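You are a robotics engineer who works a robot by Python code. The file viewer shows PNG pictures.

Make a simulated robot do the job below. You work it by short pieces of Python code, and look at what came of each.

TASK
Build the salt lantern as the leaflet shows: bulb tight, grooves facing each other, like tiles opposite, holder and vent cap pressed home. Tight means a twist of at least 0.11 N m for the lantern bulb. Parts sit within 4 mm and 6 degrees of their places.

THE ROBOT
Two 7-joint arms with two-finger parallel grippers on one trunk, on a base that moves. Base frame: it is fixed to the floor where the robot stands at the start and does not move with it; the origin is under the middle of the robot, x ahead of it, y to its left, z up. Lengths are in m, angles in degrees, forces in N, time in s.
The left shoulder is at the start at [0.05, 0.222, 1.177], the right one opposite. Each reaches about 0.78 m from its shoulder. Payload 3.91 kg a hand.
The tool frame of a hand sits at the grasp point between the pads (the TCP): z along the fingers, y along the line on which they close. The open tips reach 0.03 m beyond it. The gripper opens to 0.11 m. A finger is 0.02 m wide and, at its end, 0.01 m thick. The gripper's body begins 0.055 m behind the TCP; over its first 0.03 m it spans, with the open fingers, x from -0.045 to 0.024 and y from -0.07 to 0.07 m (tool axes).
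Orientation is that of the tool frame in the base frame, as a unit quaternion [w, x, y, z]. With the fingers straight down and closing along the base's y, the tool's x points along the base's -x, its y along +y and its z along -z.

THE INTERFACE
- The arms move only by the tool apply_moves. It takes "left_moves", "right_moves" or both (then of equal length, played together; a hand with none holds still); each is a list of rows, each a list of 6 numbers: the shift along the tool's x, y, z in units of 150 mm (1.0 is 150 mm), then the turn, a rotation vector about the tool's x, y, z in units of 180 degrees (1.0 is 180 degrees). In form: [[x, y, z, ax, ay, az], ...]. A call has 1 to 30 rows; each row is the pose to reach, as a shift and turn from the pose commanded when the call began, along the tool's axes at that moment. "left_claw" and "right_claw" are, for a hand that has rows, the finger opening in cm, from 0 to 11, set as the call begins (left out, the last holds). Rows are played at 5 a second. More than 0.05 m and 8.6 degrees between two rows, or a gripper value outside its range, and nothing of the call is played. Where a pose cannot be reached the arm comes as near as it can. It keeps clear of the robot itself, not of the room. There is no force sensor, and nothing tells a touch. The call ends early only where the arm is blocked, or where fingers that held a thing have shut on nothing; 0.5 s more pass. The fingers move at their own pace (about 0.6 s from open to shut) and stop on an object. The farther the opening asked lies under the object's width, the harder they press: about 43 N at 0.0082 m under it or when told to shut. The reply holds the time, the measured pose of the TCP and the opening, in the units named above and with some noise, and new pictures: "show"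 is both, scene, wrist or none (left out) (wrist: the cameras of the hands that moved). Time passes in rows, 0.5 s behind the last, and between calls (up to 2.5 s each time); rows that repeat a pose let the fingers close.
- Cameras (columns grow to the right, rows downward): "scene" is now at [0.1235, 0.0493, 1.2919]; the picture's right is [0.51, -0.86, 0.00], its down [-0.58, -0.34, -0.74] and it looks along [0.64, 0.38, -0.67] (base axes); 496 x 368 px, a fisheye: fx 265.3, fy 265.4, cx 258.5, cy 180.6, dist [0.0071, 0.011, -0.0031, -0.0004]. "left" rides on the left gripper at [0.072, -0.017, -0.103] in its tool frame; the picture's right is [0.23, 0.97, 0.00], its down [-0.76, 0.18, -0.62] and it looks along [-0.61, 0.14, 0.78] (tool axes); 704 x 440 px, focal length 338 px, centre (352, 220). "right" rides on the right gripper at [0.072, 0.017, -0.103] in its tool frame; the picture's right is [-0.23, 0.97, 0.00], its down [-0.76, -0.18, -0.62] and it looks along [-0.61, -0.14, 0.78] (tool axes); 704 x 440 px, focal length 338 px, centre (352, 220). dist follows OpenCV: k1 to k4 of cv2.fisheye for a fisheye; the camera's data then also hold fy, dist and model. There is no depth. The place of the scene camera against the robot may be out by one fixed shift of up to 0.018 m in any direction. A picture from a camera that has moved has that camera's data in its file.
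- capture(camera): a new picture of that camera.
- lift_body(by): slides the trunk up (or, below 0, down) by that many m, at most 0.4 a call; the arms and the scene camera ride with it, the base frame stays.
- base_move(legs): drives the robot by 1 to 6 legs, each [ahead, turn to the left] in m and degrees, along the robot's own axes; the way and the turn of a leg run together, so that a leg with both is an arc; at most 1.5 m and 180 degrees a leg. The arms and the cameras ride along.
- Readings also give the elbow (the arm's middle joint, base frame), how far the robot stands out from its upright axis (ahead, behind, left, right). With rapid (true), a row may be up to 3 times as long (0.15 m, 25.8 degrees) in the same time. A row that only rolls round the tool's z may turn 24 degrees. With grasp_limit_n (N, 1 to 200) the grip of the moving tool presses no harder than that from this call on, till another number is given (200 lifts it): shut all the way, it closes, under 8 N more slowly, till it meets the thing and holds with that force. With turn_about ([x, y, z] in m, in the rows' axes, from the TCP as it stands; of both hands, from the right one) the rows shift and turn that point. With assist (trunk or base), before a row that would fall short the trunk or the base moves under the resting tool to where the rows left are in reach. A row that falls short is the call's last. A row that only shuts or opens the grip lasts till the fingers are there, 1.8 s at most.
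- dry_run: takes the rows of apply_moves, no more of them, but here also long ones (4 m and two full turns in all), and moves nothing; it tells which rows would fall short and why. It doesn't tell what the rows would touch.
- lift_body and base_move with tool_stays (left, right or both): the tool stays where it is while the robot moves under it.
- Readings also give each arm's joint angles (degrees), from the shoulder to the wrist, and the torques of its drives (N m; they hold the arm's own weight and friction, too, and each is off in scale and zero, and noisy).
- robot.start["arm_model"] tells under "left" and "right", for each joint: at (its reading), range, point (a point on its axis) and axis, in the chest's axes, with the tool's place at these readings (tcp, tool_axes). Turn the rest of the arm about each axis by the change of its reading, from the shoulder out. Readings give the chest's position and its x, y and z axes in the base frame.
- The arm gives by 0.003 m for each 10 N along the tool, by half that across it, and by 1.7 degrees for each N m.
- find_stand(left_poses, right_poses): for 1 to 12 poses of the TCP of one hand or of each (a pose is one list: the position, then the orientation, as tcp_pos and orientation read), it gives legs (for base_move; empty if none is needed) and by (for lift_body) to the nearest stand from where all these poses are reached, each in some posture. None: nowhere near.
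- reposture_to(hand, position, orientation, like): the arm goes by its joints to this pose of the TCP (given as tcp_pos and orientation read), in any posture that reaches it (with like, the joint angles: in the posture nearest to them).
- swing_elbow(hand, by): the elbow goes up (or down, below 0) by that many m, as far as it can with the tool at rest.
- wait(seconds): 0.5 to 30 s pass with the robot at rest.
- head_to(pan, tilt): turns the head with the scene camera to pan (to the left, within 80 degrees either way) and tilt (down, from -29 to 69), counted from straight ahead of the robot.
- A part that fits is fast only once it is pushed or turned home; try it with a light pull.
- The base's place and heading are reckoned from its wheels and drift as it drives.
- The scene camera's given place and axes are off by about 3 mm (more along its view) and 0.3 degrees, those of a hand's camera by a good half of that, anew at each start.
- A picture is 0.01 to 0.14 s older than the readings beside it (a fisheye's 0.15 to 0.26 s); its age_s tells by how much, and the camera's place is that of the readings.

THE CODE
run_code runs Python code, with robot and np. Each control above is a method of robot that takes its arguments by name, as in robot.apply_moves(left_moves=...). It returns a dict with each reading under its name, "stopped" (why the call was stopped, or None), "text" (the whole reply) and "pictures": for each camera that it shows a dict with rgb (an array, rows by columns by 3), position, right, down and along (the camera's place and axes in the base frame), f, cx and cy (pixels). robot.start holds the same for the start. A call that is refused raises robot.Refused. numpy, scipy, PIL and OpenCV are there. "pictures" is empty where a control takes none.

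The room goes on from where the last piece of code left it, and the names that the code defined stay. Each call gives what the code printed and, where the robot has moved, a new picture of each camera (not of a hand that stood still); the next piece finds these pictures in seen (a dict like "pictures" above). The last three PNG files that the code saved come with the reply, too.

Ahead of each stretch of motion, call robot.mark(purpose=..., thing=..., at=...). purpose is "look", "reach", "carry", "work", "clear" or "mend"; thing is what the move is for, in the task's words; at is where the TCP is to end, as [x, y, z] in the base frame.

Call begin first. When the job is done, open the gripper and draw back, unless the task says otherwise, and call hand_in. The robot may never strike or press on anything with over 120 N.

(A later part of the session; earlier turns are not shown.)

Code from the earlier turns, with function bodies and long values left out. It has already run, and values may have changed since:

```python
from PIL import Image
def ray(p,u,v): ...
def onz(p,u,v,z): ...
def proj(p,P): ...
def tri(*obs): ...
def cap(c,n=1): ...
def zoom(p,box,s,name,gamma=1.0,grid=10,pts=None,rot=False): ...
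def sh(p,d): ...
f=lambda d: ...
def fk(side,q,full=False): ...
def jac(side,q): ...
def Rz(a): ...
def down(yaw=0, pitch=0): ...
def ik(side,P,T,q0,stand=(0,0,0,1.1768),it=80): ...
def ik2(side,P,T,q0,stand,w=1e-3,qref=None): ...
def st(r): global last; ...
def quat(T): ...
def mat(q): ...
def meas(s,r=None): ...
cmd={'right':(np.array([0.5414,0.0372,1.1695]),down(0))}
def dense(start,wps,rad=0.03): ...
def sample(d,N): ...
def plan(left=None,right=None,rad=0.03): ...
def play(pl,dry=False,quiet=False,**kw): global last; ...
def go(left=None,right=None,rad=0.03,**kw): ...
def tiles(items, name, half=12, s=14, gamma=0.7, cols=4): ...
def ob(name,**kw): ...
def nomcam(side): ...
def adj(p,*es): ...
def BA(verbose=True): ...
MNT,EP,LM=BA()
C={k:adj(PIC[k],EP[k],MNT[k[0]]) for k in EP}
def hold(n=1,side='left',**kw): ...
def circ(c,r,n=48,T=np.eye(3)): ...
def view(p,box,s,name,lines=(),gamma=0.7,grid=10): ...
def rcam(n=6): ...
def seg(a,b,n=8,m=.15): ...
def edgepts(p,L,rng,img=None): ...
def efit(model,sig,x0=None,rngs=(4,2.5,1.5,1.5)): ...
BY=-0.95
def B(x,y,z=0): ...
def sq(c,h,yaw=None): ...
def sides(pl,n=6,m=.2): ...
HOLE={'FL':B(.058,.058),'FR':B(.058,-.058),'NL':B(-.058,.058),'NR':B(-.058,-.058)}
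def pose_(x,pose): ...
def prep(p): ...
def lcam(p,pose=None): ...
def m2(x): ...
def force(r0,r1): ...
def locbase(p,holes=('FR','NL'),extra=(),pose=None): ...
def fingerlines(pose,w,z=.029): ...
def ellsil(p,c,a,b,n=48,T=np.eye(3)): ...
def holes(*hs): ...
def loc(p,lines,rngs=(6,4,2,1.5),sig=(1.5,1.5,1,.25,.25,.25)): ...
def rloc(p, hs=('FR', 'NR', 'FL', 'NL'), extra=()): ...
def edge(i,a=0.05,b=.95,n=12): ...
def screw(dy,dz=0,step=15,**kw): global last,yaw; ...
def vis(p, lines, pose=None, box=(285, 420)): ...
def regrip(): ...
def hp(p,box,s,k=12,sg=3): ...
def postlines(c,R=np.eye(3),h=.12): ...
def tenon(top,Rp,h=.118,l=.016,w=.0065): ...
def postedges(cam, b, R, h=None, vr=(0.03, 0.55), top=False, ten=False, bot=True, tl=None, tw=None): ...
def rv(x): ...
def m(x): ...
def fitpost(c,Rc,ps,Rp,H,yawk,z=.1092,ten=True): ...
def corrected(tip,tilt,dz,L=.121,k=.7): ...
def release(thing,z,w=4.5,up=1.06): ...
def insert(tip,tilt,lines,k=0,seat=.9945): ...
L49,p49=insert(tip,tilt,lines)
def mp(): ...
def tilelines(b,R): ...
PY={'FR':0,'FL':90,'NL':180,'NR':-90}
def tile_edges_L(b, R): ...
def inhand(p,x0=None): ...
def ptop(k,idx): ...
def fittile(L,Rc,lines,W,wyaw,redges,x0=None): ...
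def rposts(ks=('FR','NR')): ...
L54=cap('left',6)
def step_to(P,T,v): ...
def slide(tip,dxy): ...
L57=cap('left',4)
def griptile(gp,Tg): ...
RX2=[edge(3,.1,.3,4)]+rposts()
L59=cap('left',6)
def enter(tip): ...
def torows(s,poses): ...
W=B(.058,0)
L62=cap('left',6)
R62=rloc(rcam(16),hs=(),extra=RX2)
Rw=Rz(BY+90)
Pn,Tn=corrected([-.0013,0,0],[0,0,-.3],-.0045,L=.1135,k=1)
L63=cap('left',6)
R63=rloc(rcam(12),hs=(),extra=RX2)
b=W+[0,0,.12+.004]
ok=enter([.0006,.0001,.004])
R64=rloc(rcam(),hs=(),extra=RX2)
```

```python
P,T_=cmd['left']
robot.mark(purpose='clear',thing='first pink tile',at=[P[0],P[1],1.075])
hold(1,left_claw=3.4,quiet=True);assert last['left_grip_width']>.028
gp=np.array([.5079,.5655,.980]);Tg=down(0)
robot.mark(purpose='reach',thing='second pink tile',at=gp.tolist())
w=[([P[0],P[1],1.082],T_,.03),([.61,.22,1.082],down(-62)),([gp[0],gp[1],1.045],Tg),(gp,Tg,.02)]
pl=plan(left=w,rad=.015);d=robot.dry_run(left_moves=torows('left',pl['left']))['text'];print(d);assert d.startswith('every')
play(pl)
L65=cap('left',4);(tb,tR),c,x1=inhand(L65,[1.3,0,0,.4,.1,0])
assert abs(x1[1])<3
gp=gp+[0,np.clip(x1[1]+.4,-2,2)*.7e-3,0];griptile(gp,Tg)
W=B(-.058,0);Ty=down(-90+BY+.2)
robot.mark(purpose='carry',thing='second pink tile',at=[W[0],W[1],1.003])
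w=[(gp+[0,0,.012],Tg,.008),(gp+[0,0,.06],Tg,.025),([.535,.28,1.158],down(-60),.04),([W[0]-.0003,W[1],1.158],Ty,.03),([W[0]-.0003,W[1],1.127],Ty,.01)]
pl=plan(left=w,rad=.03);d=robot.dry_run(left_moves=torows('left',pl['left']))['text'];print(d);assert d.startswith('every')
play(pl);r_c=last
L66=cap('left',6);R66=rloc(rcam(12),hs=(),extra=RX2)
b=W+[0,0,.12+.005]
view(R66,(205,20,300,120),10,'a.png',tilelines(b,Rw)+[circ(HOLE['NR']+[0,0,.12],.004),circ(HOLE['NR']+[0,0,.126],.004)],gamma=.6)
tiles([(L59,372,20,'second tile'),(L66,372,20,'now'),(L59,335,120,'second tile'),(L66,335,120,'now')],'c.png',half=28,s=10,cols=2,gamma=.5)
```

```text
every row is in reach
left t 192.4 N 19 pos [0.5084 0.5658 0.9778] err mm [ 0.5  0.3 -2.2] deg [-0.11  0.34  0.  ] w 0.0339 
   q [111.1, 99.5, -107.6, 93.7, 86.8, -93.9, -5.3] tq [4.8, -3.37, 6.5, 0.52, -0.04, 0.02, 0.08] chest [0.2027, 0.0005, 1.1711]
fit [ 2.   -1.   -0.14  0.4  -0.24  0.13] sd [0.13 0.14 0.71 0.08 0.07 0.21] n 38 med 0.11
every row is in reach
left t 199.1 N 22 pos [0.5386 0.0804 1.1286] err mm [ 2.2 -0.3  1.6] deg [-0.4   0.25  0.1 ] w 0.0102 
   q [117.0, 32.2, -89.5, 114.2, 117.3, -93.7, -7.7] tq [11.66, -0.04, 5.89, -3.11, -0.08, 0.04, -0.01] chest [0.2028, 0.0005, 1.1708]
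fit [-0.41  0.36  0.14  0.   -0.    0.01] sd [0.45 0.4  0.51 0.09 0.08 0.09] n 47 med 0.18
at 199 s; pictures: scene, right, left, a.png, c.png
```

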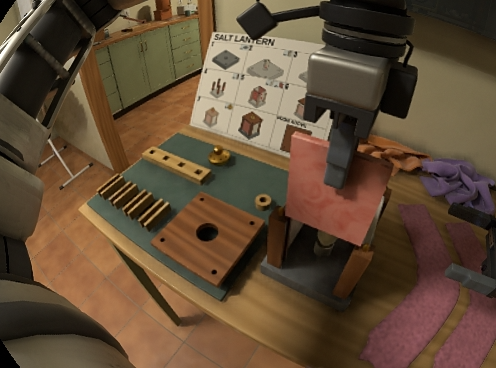

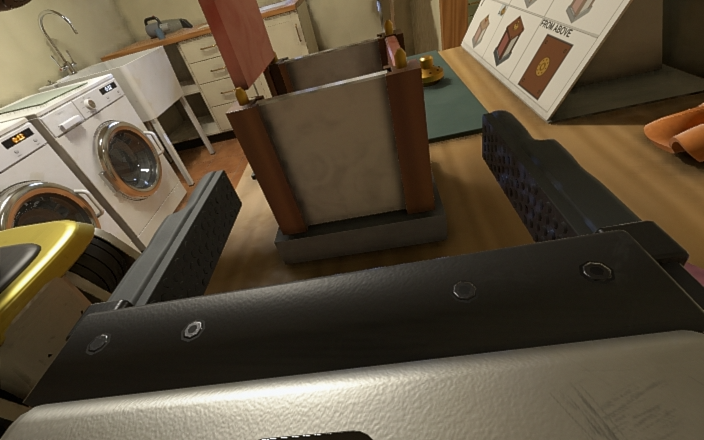

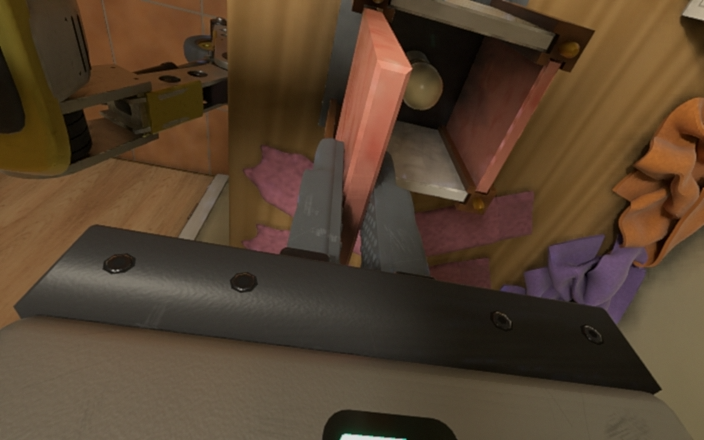

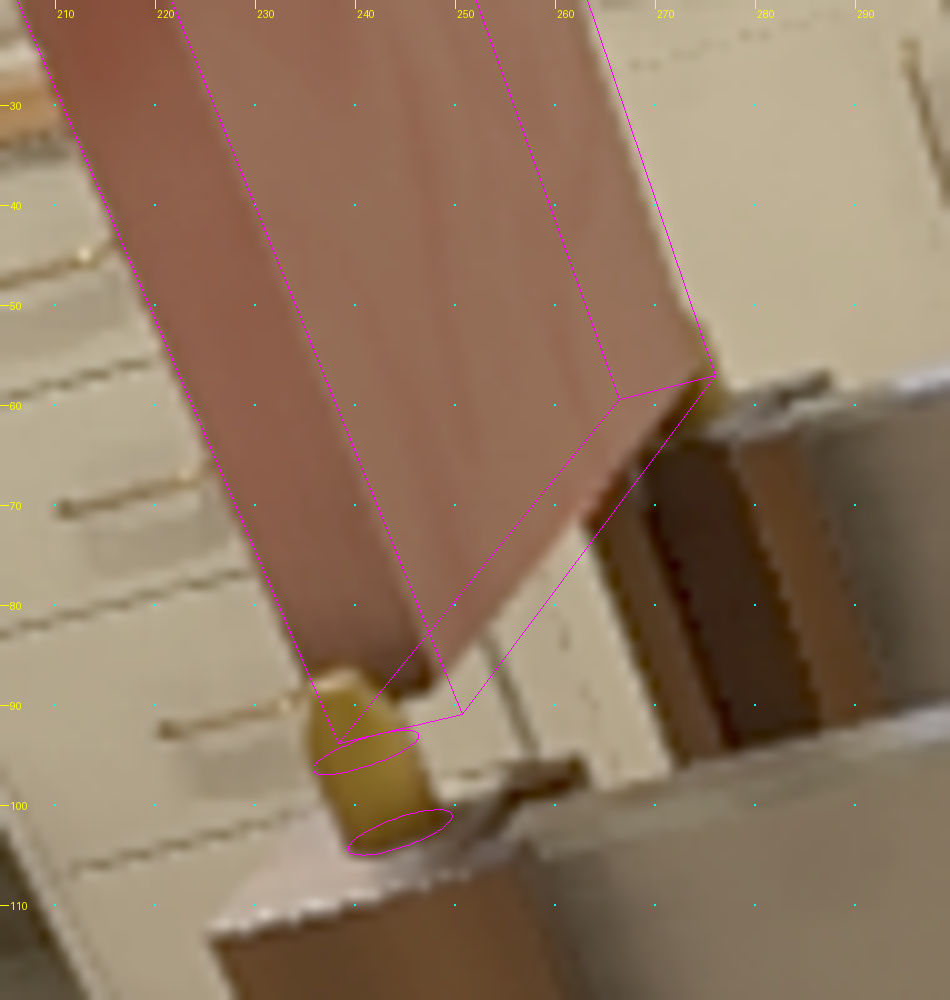

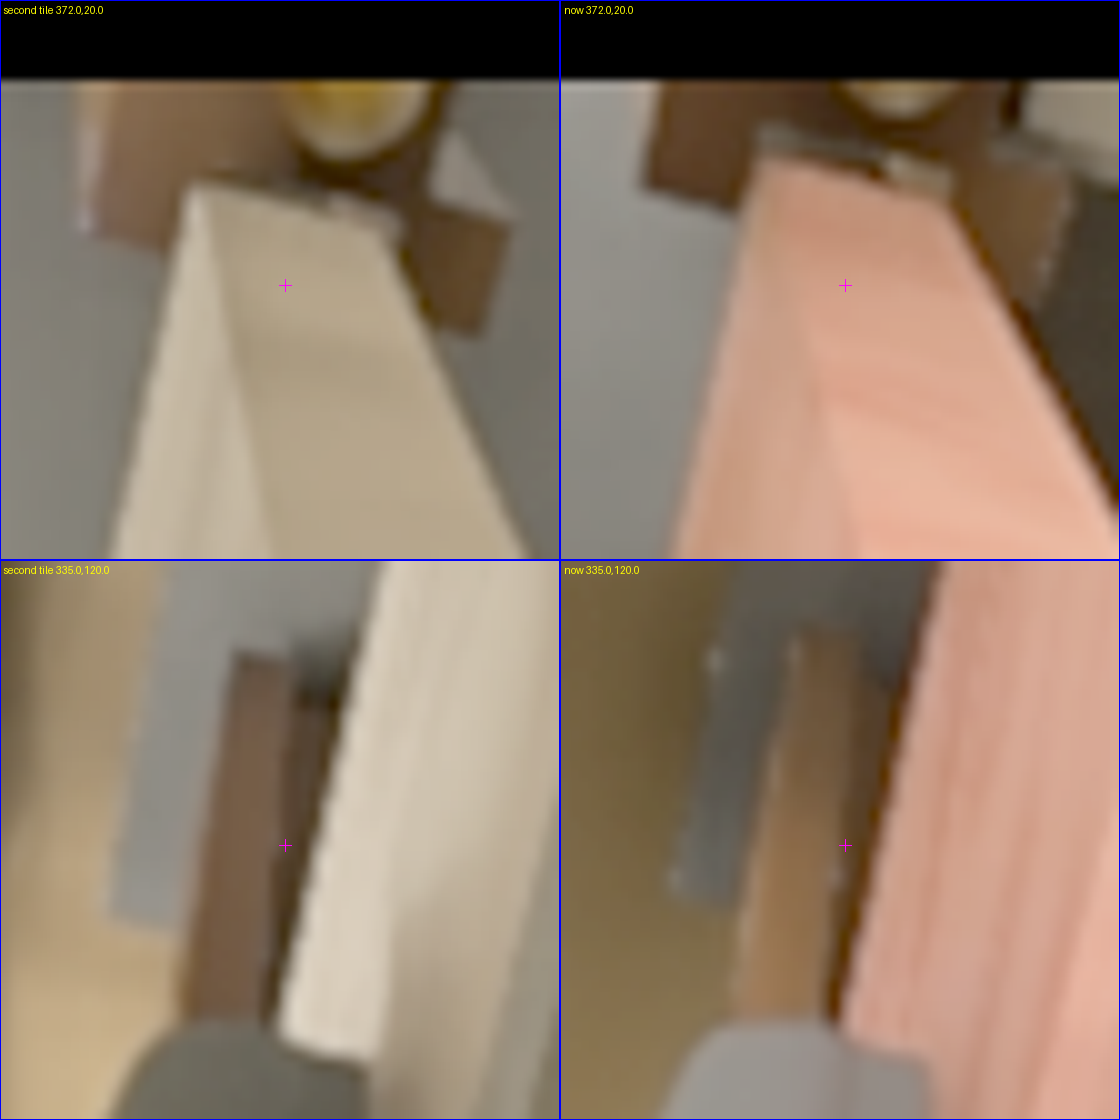

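```python
ok=enter([0,0,.0065])
if ok:
    P,T_=corrected([0,0,0],[-.45,0,0],0,L=.1135,k=1);zs=P[2]-.114
    e,F=step_to(np.array([P[0]+.0003,P[1],zs+.06]),T_,.014)
    assert e[2]<3 and np.linalg.norm(F)<8
    Pe=np.array([P[0]+.0005,P[1],zs-.002])
    go(left=[(Pe+[0,0,.008],T_,.014),(Pe,T_,.004)],rad=.001);print('F',force(r_c,last),zs)
L67=cap('left',4);R67=rloc(rcam(),hs=(),extra=RX2)
view(R67,(215,10,435,125),7,'b.png',tilelines(W,Rw)[1:2])
# roof geometry
RC=np.mean([LM[k] for k in ('rNR','rNL','rFR','rFL')],0);print(RC,[LM[k]-RC for k in ('rNR','rNL','rFR','rFL')])
c=lcam(L49,p49)
x=efit(lambda x:[(c,circ(RC+[x[0]*1e-3,x[1]*1e-3,0],.019+x[2]*1e-3)),(C['R3'],circ(RC+[x[0]*1e-3,x[1]*1e-3,0],.019+x[2]*1e-3))],[1,1,2])
print(onz(C['R3'],357.5,137.3,.8865),onz(C['R3'],253,158.5,.8865),onz(C['R3'],271,157,.8655),onz(C['R3'],349,142,.8655))
zoom(L57,(470,0,704,270),5,'a.png',.45)
zoom(C['R3'],(240,85,370,185),10,'c.png',.4)
```

```text
enter err [1.4 0.7 1. ] before [ 2.2 -0.3  1.6] F [-1.6 -0.   0.8]
pos [0.538  0.0803 1.0608] err [1.3 0.5 0.3] F [-1.   3.1  2.1] tq [11.95, 1.19, 6.17, -2.46, -0.3, -0.05, 0.04]
left t 203.1 N 7 pos [0.5384 0.0804 1.0003] err mm [1.5 0.6 1.8] deg [-0.04  0.08  0.1 ] w 0.0102 
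   q [104.2, 31.8, -100.3, 121.5, 99.0, -81.9, -2.9] tq [10.39, -0.3, 4.47, -1.07, -0.13, 0.2, 0.03] chest [0.2023, 0.0005, 1.1716]
F [-4.   1.1 -3. ] 1.0004964993926835
fit [-0.85 -0.47  0.94  0.01 -0.04 -0.  ] sd [0.46 0.39 0.56 0.09 0.08 0.09] n 46 med 0.18
[0.5223 0.2698 0.8966] [array([-0.0582, -0.0579, -0.0003]), array([-0.0578,  0.0578,  0.    ]), array([ 0.058 , -0.058 , -0.0001]), array([0.058 , 0.0581, 0.0003])]
fit [ 0.14 -0.05  0.95] sd [0.07 0.07 0.05] n 98 med 0.19
[0.5977 0.189  0.8865] [0.4494 0.1928 0.8865] [0.4602 0.2309 0.8655] [0.5811 0.2253 0.8655]
at 203 s; pictures: scene, right, left, b.png, a.png, c.png
```

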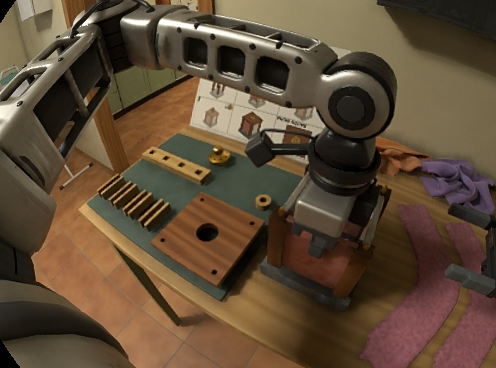

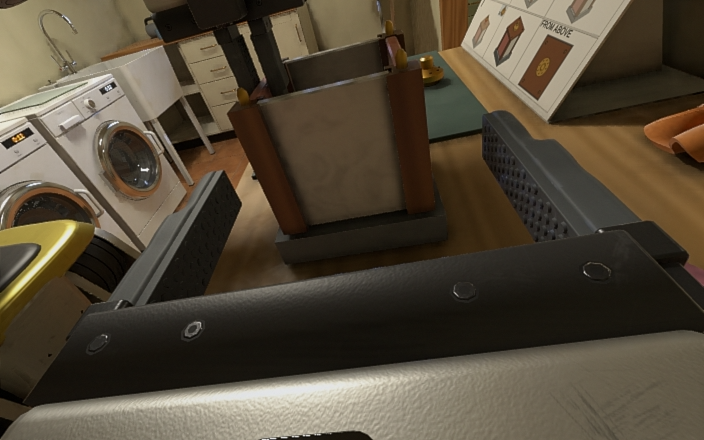

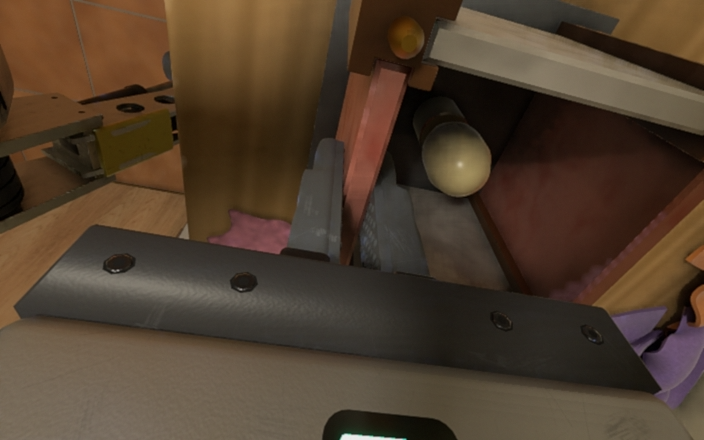

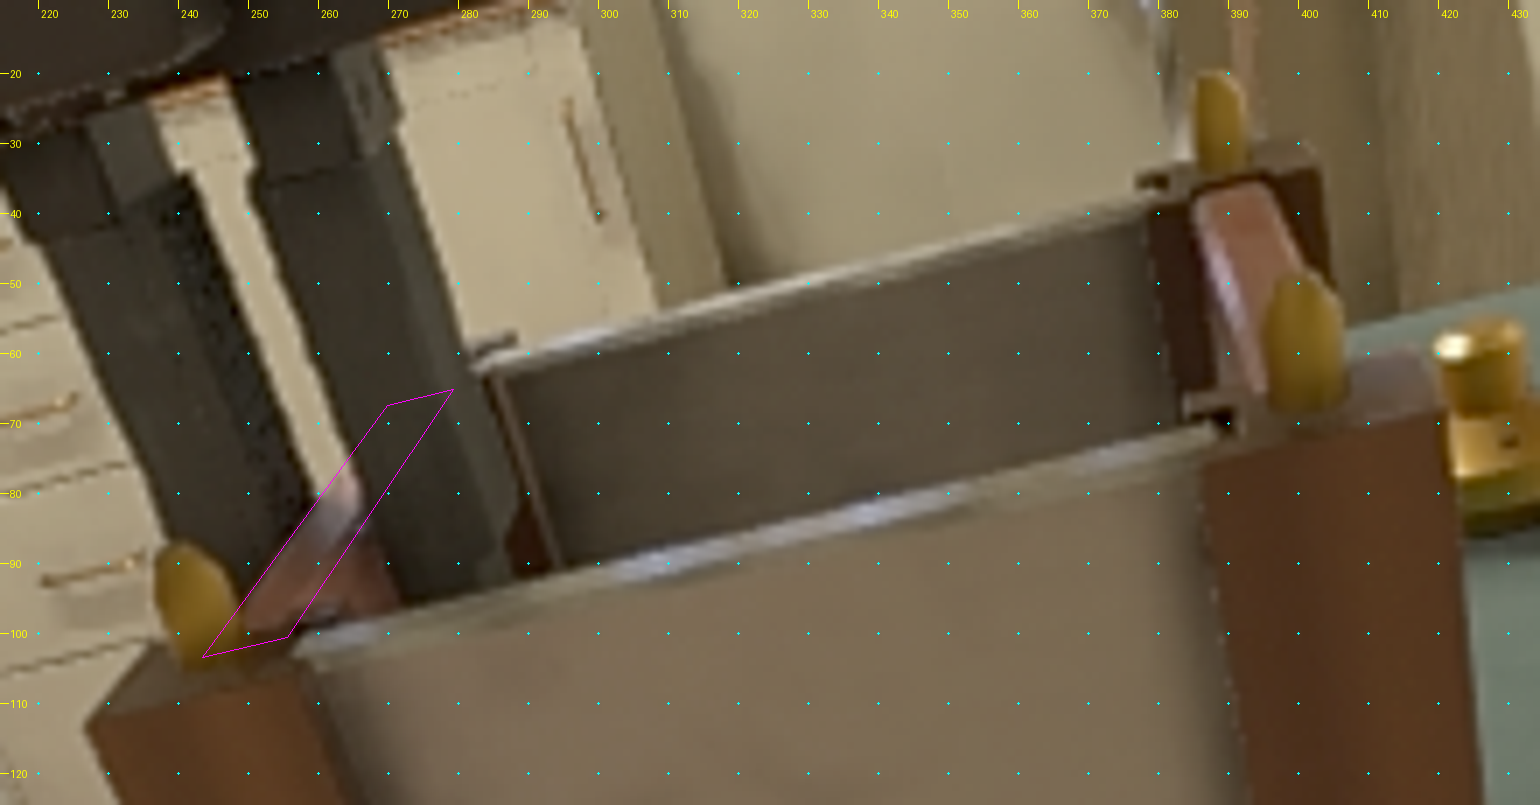

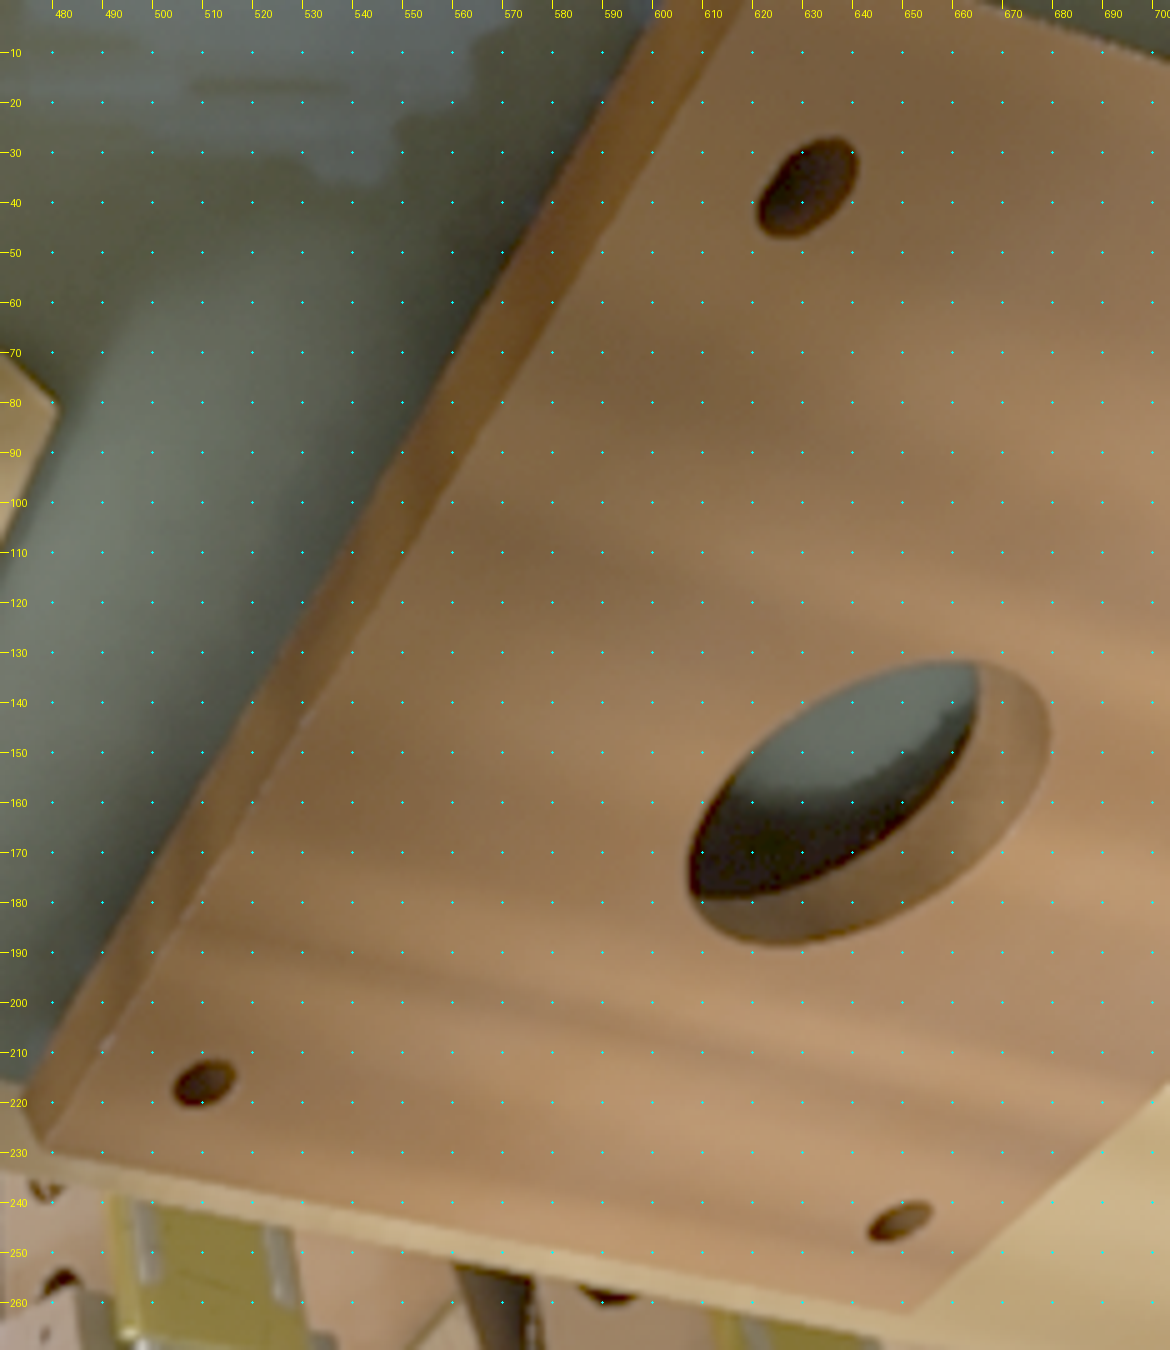

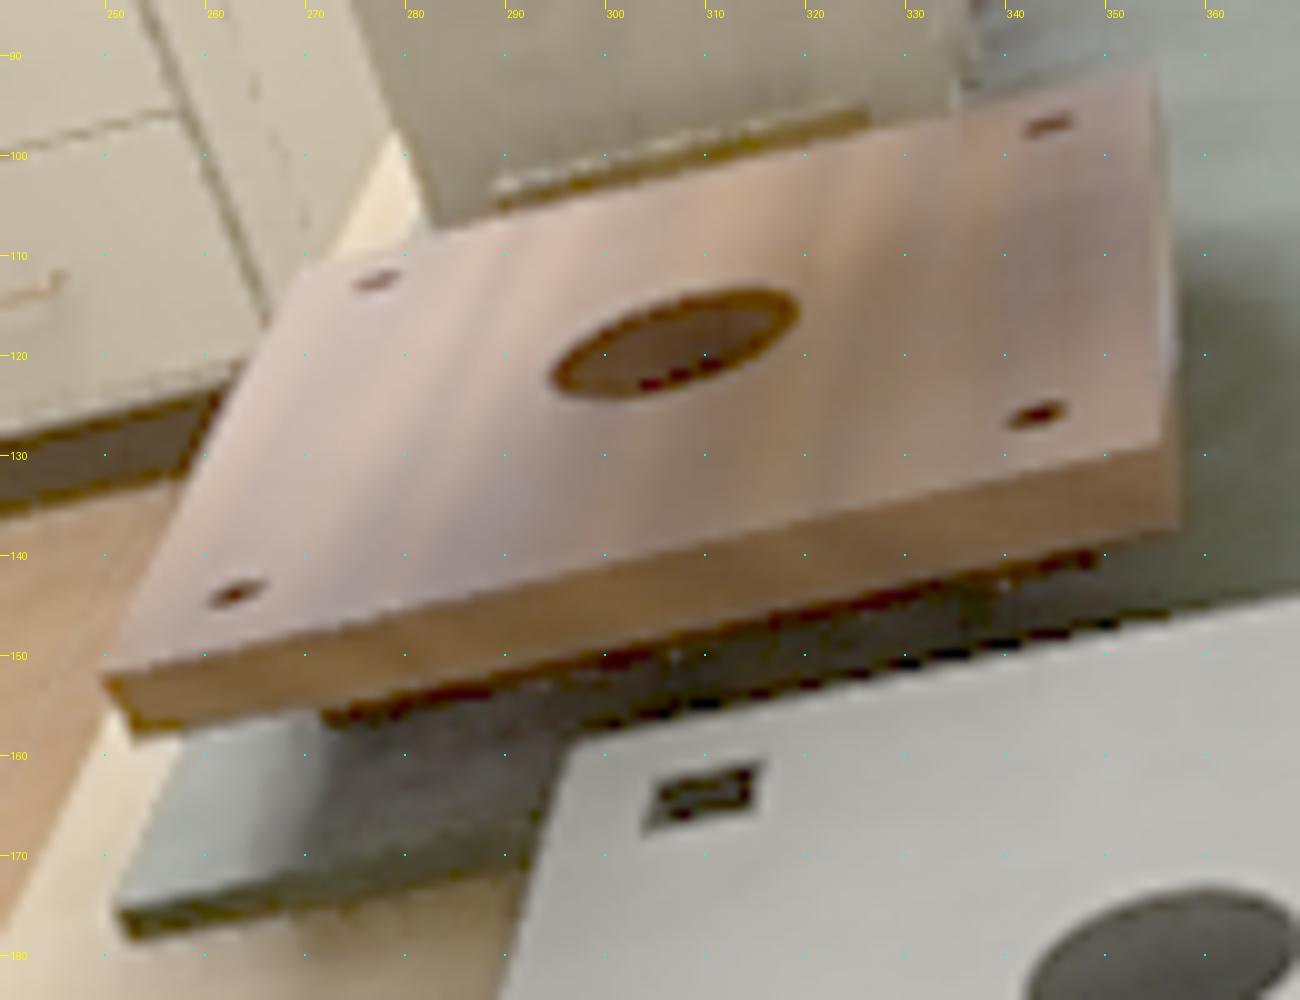

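```python
P,T_=cmd['left']
robot.mark(purpose='clear',thing='second pink tile',at=[P[0],P[1],1.075])
hold(1,left_claw=3.4,quiet=True);assert last['left_grip_width']>.028
gp=RC+[.0462,0,.008];Tg=down(-90.1)
go(left=[([P[0],P[1],1.07],T_,.03),([.55,.11,1.09],Tg,.04)],rad=.015)
L68=cap('left',8);p68=mp();R68=rloc(rcam(12),hs=(),extra=RX2);S68=cap('scene',8)
robot.mark(purpose='reach',thing='roof',at=gp.tolist())
go(left=[([gp[0],gp[1],1.07],Tg),([gp[0],gp[1],.945],Tg,.03)],left_claw=7.2,rad=.04)
L69=cap('left',6);p69=loc(L69,[circ(LM['rFL'],.0044,16),circ(RC,.02)[2:26]])
view(lcam(L69,p69),(100,0,520,220),3,'a.png',[circ(RC,.02),circ(LM['rFL'],.0044,16)]+[np.array([[x,y,RC[2]] for x,y in [(a,-.01),(a,.01),(b,.01),(b,-.01),(a,-.01)]])+[p69[0][0],p69[0][1],0] for a,b in [(-.036,-.046),(.036,.046)]])
view(lcam(L68,p68),(300,0,704,290),4,'b.png',[postlines(HOLE[k]+[0,0,.12],Rz(BY+PY[k]))[0] for k in PY],grid=20)
```

```text
left t 205.3 N 5 pos [0.5501 0.11   1.0888] err mm [ 0.1  0.  -1.2] deg [-0.08  0.41 -0.06] w 0.0338 
   q [112.4, 37.9, -92.7, 117.2, 111.2, -91.9, -10.9] tq [11.92, 0.04, 5.58, -2.19, -0.04, -0.12, -0.02] chest [0.2026, 0.0005, 1.1715]
fit [-0.69 -0.03  0.53  0.01 -0.05  0.  ] sd [0.46 0.39 0.53 0.09 0.08 0.09] n 50 med 0.2
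left t 207.6 N 9 pos [0.5686 0.2704 0.9438] err mm [ 0.1  0.6 -1.2] deg [ 0.    0.49 -0.06] w 0.072 
   q [96.4, 66.9, -104.5, 121.1, 88.0, -81.6, -36.2] tq [10.27, 0.21, 5.8, 0.27, -0.03, -0.05, 0.07] chest [0.2026, 0.0004, 1.1709]
fit [-0.4  -0.6   0.57 -0.01 -0.06  0.15] sd [0.22 0.2  0.29 0.25 0.24 0.08] n 40 med 0.29
loc [0.5679 0.2698 0.9431] off cmd [-0.6  0.  -1.9] [-0.01  0.42  0.09]
at 208 s; pictures: scene, right, left, a.png, b.png
```

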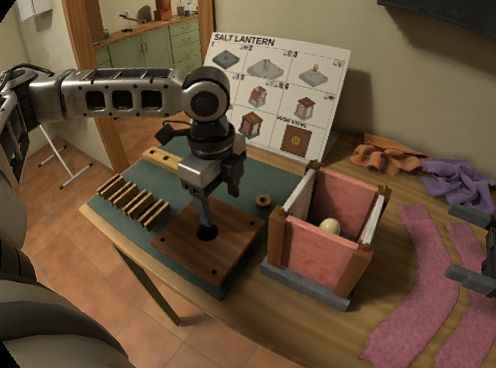

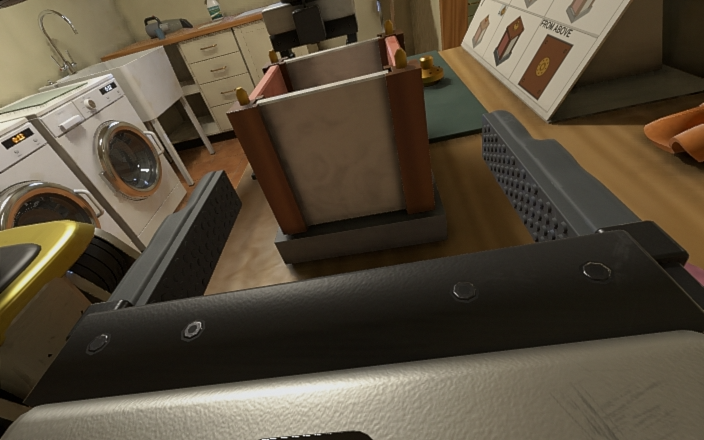

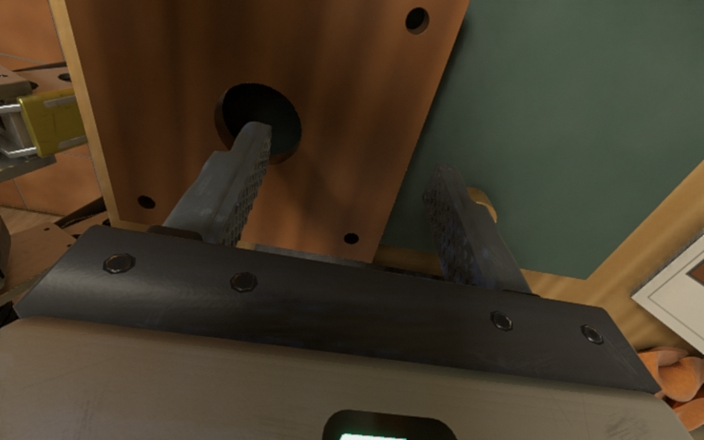

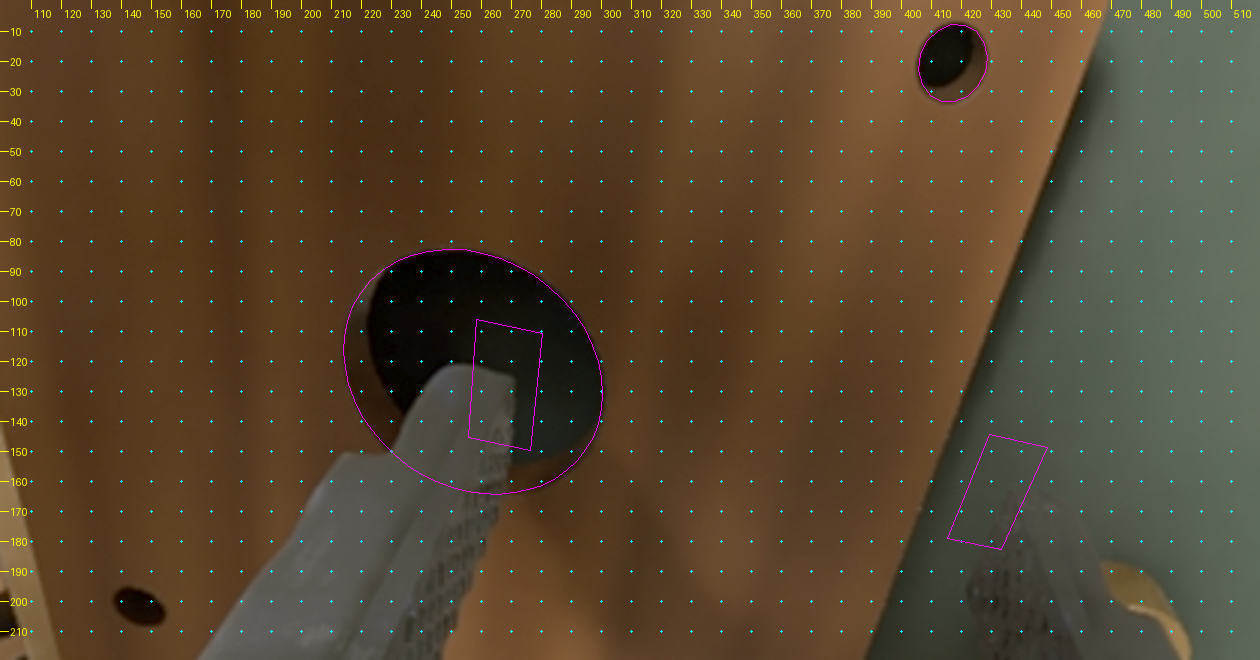

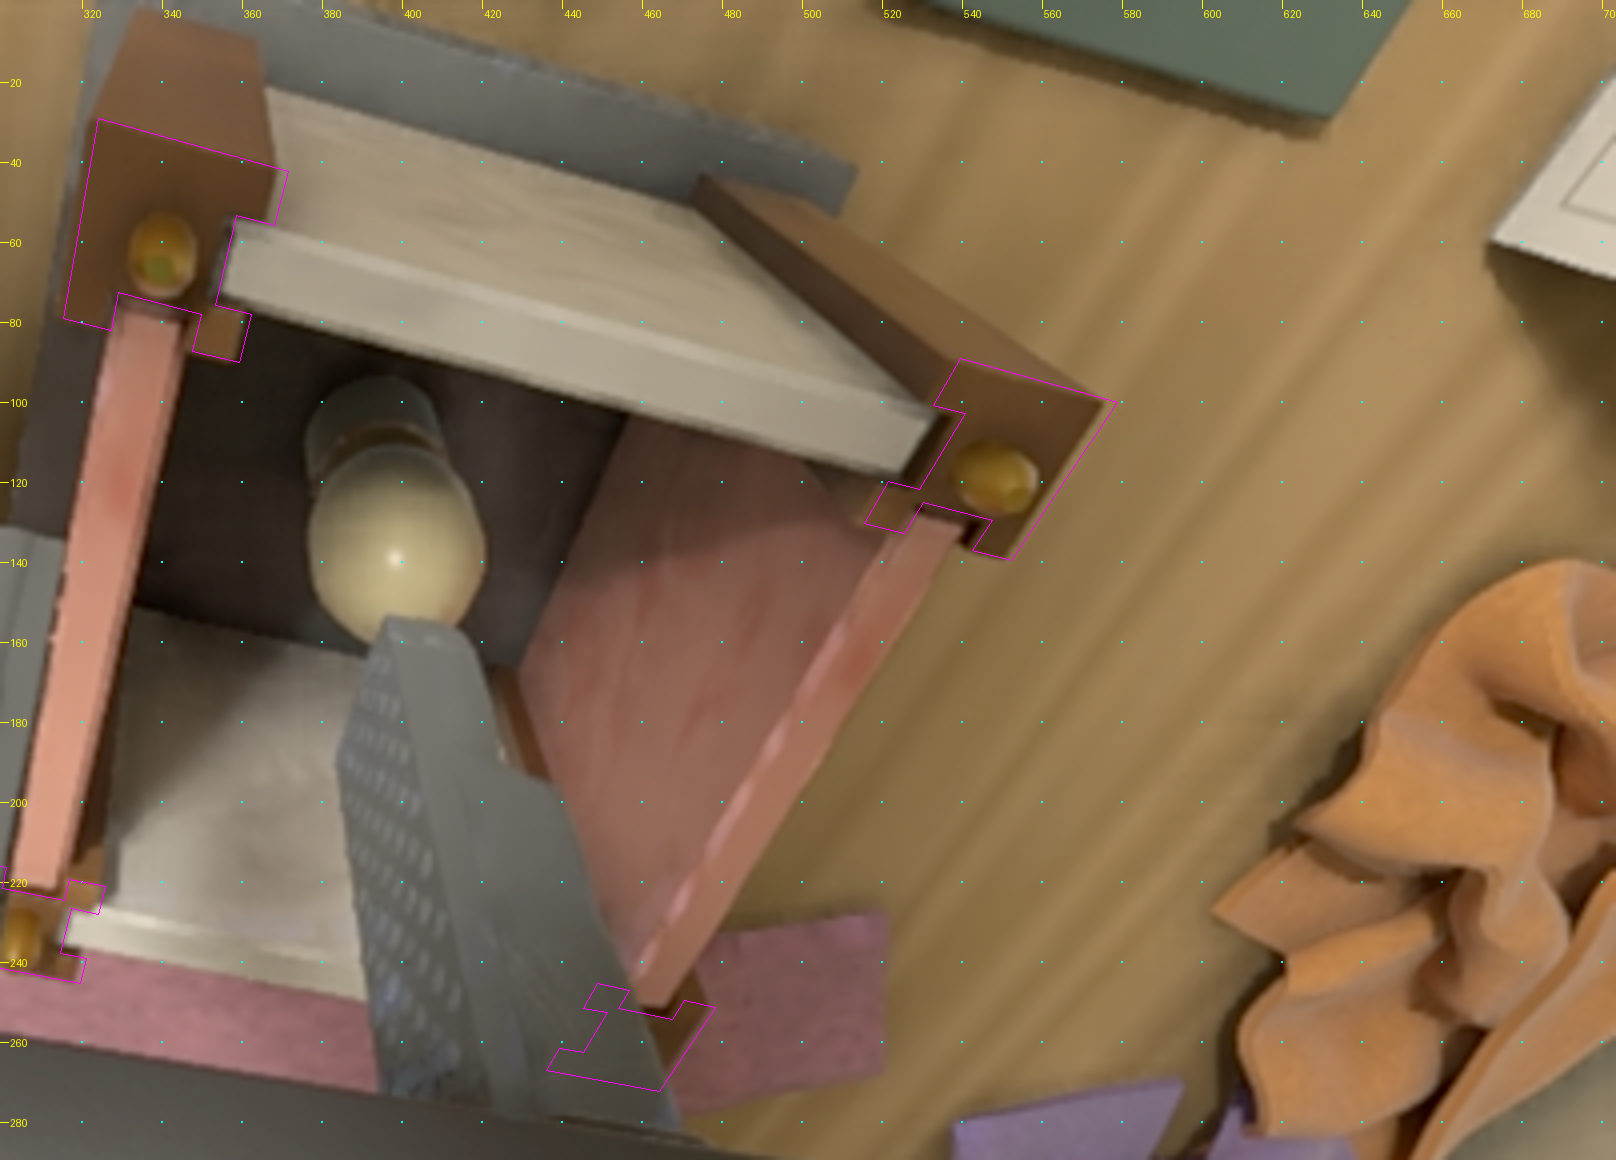

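```python
Lx=cap('left',3);Sx=cap('scene',1);Rx=cap('right',1)
Image.fromarray(Lx['rgb'].astype(np.uint8)).resize((1408,880),Image.BICUBIC).save('a.png')
Image.fromarray(Sx['rgb'].astype(np.uint8)).resize((1488,1104),Image.BICUBIC).save('b.png')
Image.fromarray(Rx['rgb'].astype(np.uint8)).resize((1408,880),Image.BICUBIC).save('c.png')
print(LM)
```

```text
{'bC': array([0.5949, 0.0799, 0.8883]), 'bFL': array([0.6535, 0.1368, 0.8884]), 'bFLc': array([0.6739, 0.1559, 0.8886]), 'bFR': array([0.6516, 0.0207, 0.8884]), 'bFRc': array([0.671 , 0.0003, 0.8888]), 'bNL': array([0.5378, 0.1387, 0.8884]), 'bNR': array([0.5358, 0.0226, 0.8885]), 'bNRc': array([0.5162, 0.0036, 0.888 ]), 'hold': array([0.742 , 0.4913, 0.9076]), 'knob': array([0.7243, 0.395 , 0.9092]), 'mat': array([0.4384, 0.1859, 0.8645]), 'rFL': array([0.5803, 0.3278, 0.8969]), 'rFR': array([0.5803, 0.2117, 0.8965]), 'rFRc': array([0.5976, 0.1947, 0.8964]), 'rNL': array([0.4644, 0.3276, 0.8966]), 'rNR': array([0.464 , 0.2119, 0.8963])}
at 208 s; pictures: a.png, b.png, c.png
```

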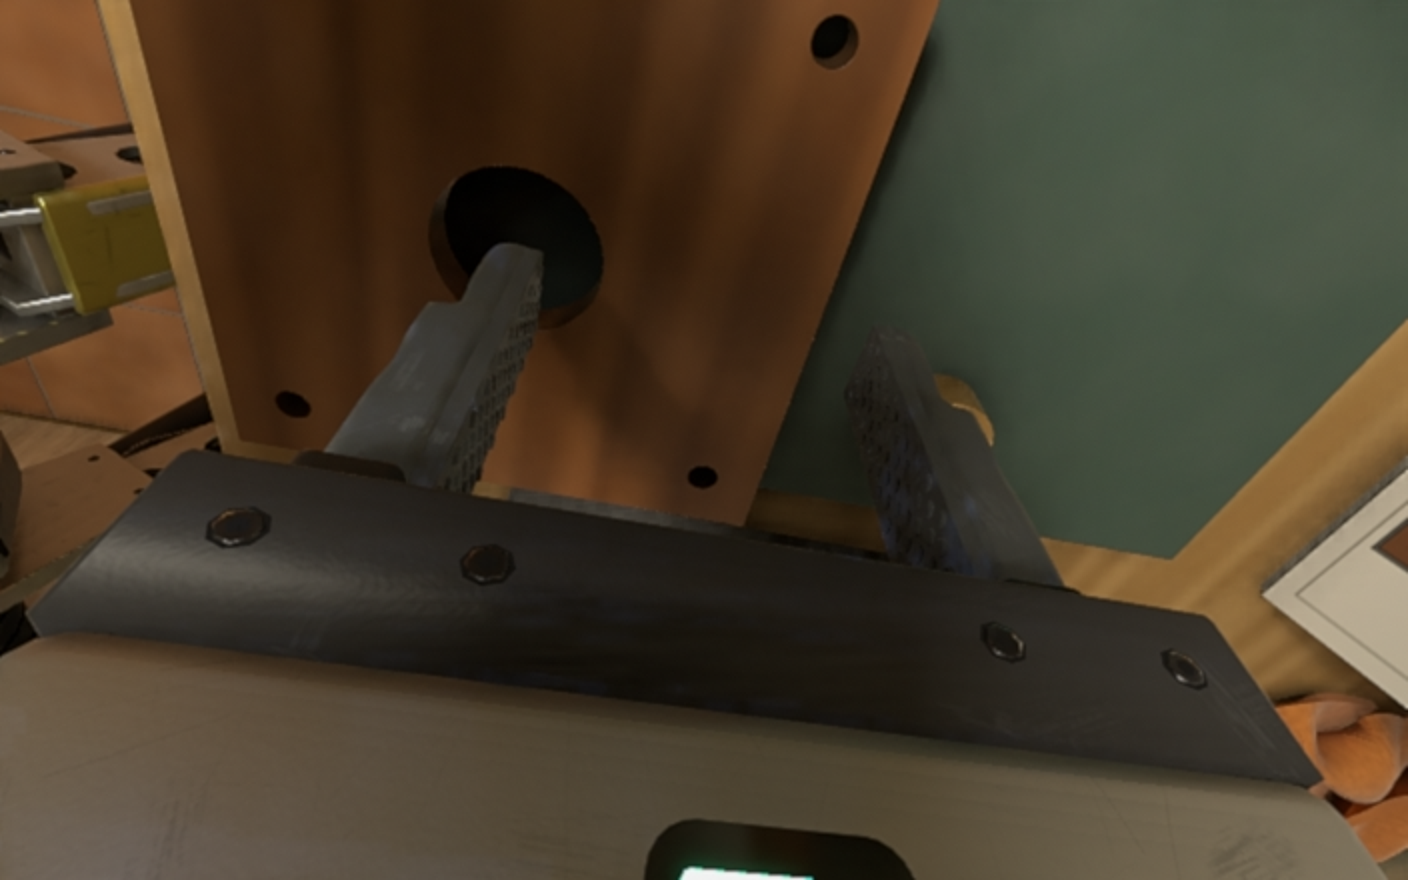

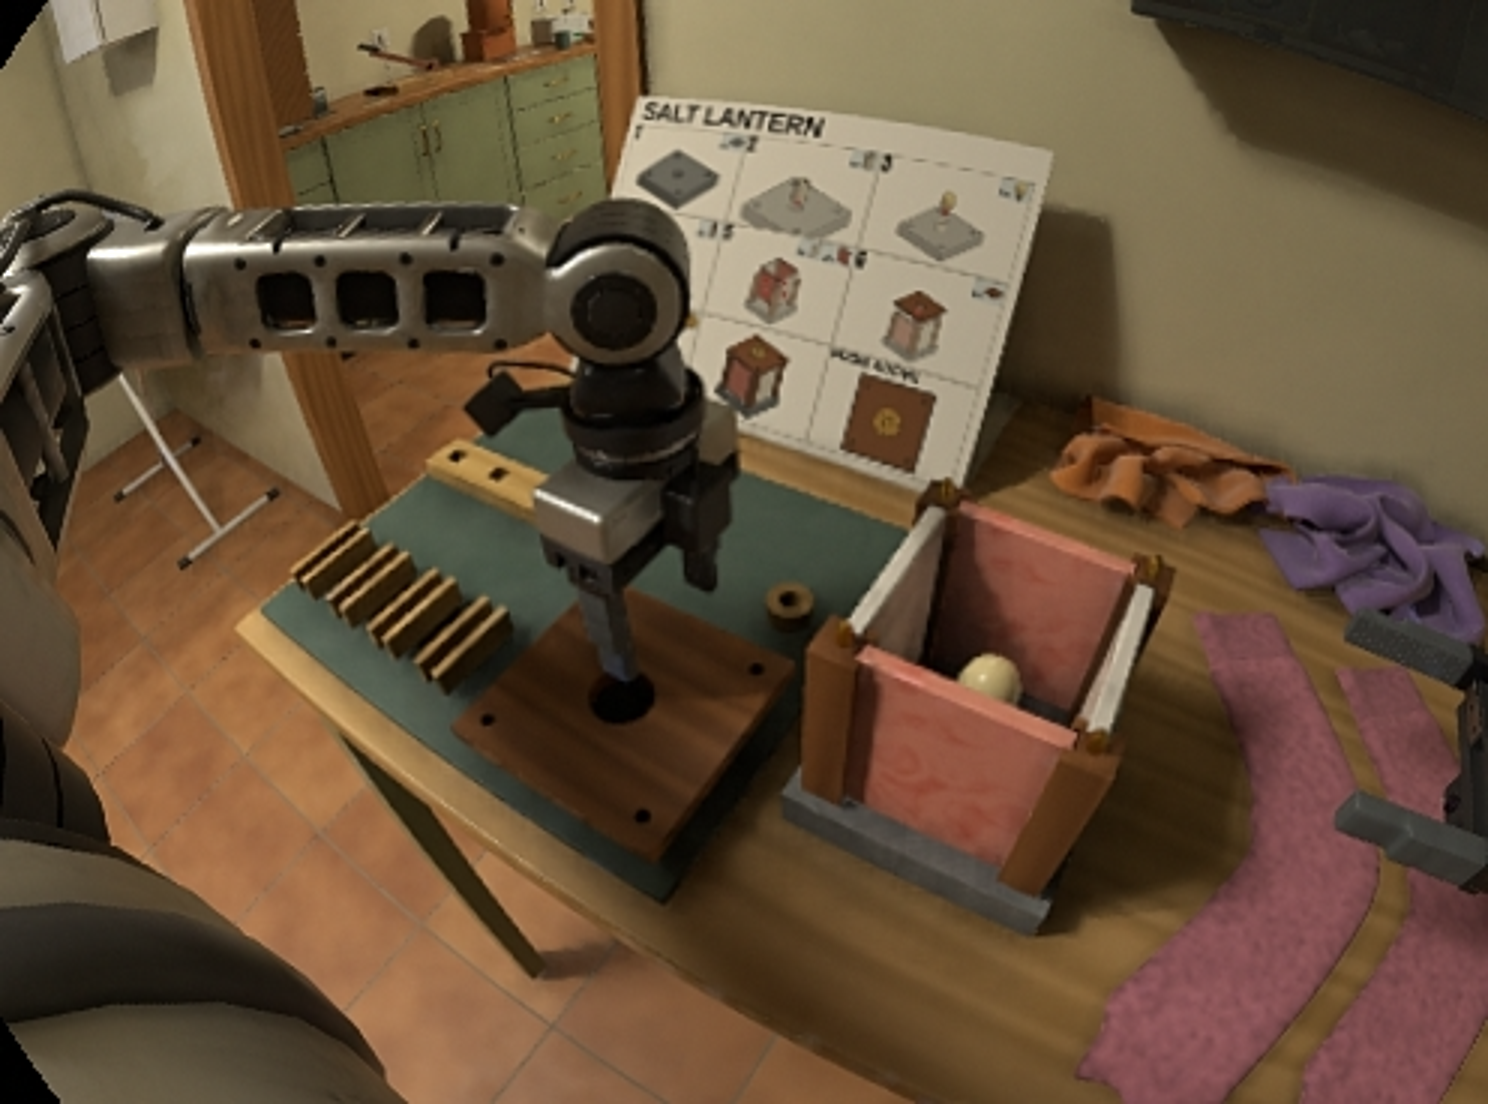

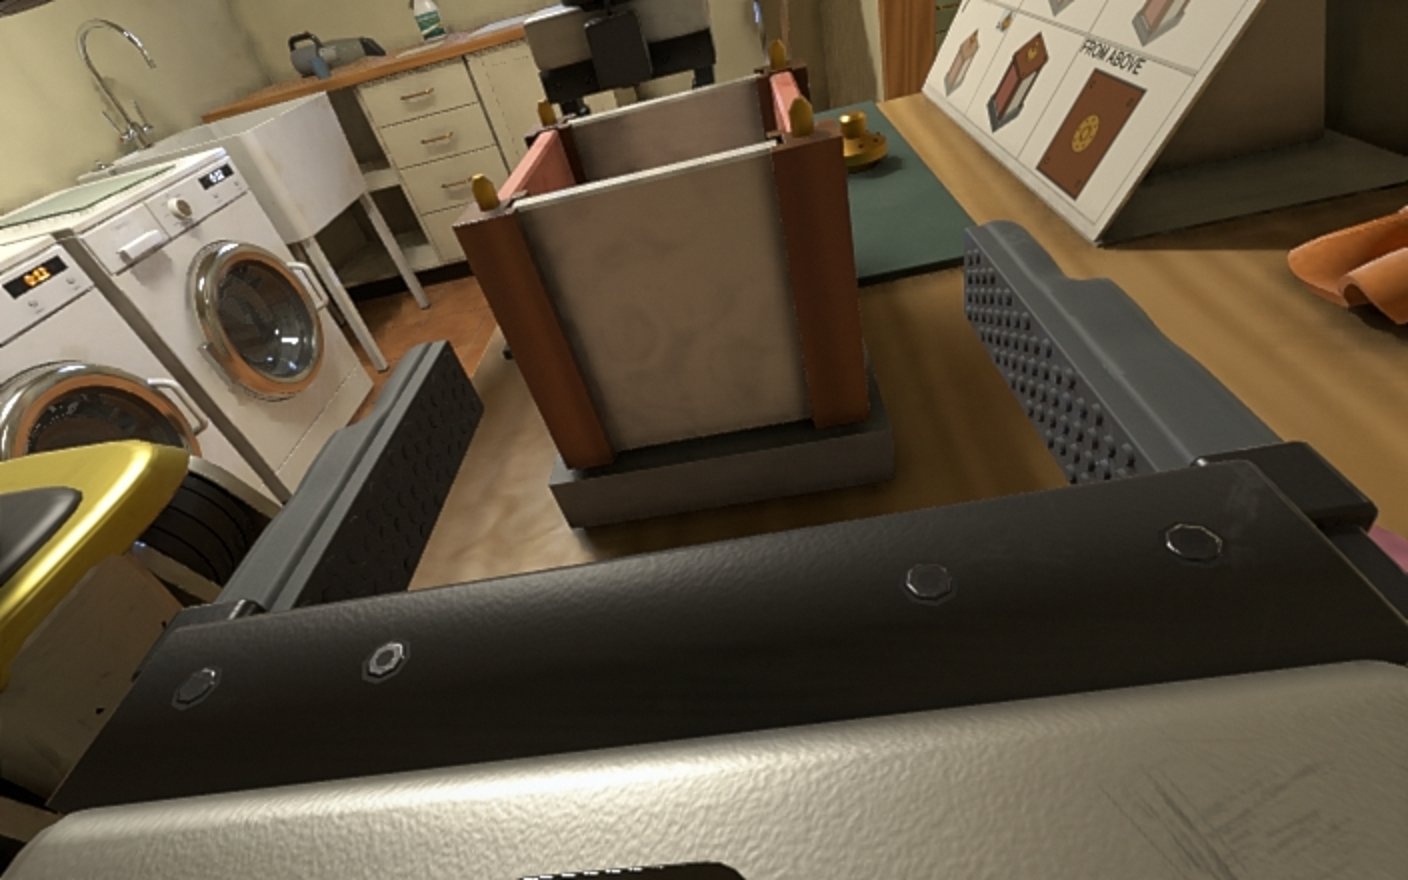

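```python
robot.mark(purpose='reach',thing='roof',at=list(map(float,gp)))
go(left=[(gp+[0,0,.001],Tg,.012)])
hold(1,left_claw=0,grasp_limit_n=45)
L60=cap('left',4)
Image.fromarray(L60['rgb']).resize((1408,880),Image.BICUBIC).save('a.png')
```

```text
left t 209.0 N 5 pos [0.5669 0.2707 0.9075] err mm [-1.6  0.9  1.9] deg [ 0.    0.49 -0.06] w 0.072 
   q [94.1, 65.7, -109.8, 119.9, 83.6, -75.6, -35.6] tq [9.59, 0.39, 5.57, 0.73, -0.1, 0.02, 0.04] chest [0.2009, 0.0012, 1.1687]
left t 210.0 N 1 pos [0.5669 0.2707 0.9077] err mm [-1.6  0.9  2.1] deg [ 0.    0.16 -0.14] w 0.0539 
   q [94.1, 65.8, -109.7, 120.0, 83.5, -75.5, -35.5] tq [9.52, 0.41, 5.48, 0.81, -0.17, 0.1, 0.07] chest [0.2009, 0.0011, 1.1687]
at 210 s; pictures: scene, left, a.png
```

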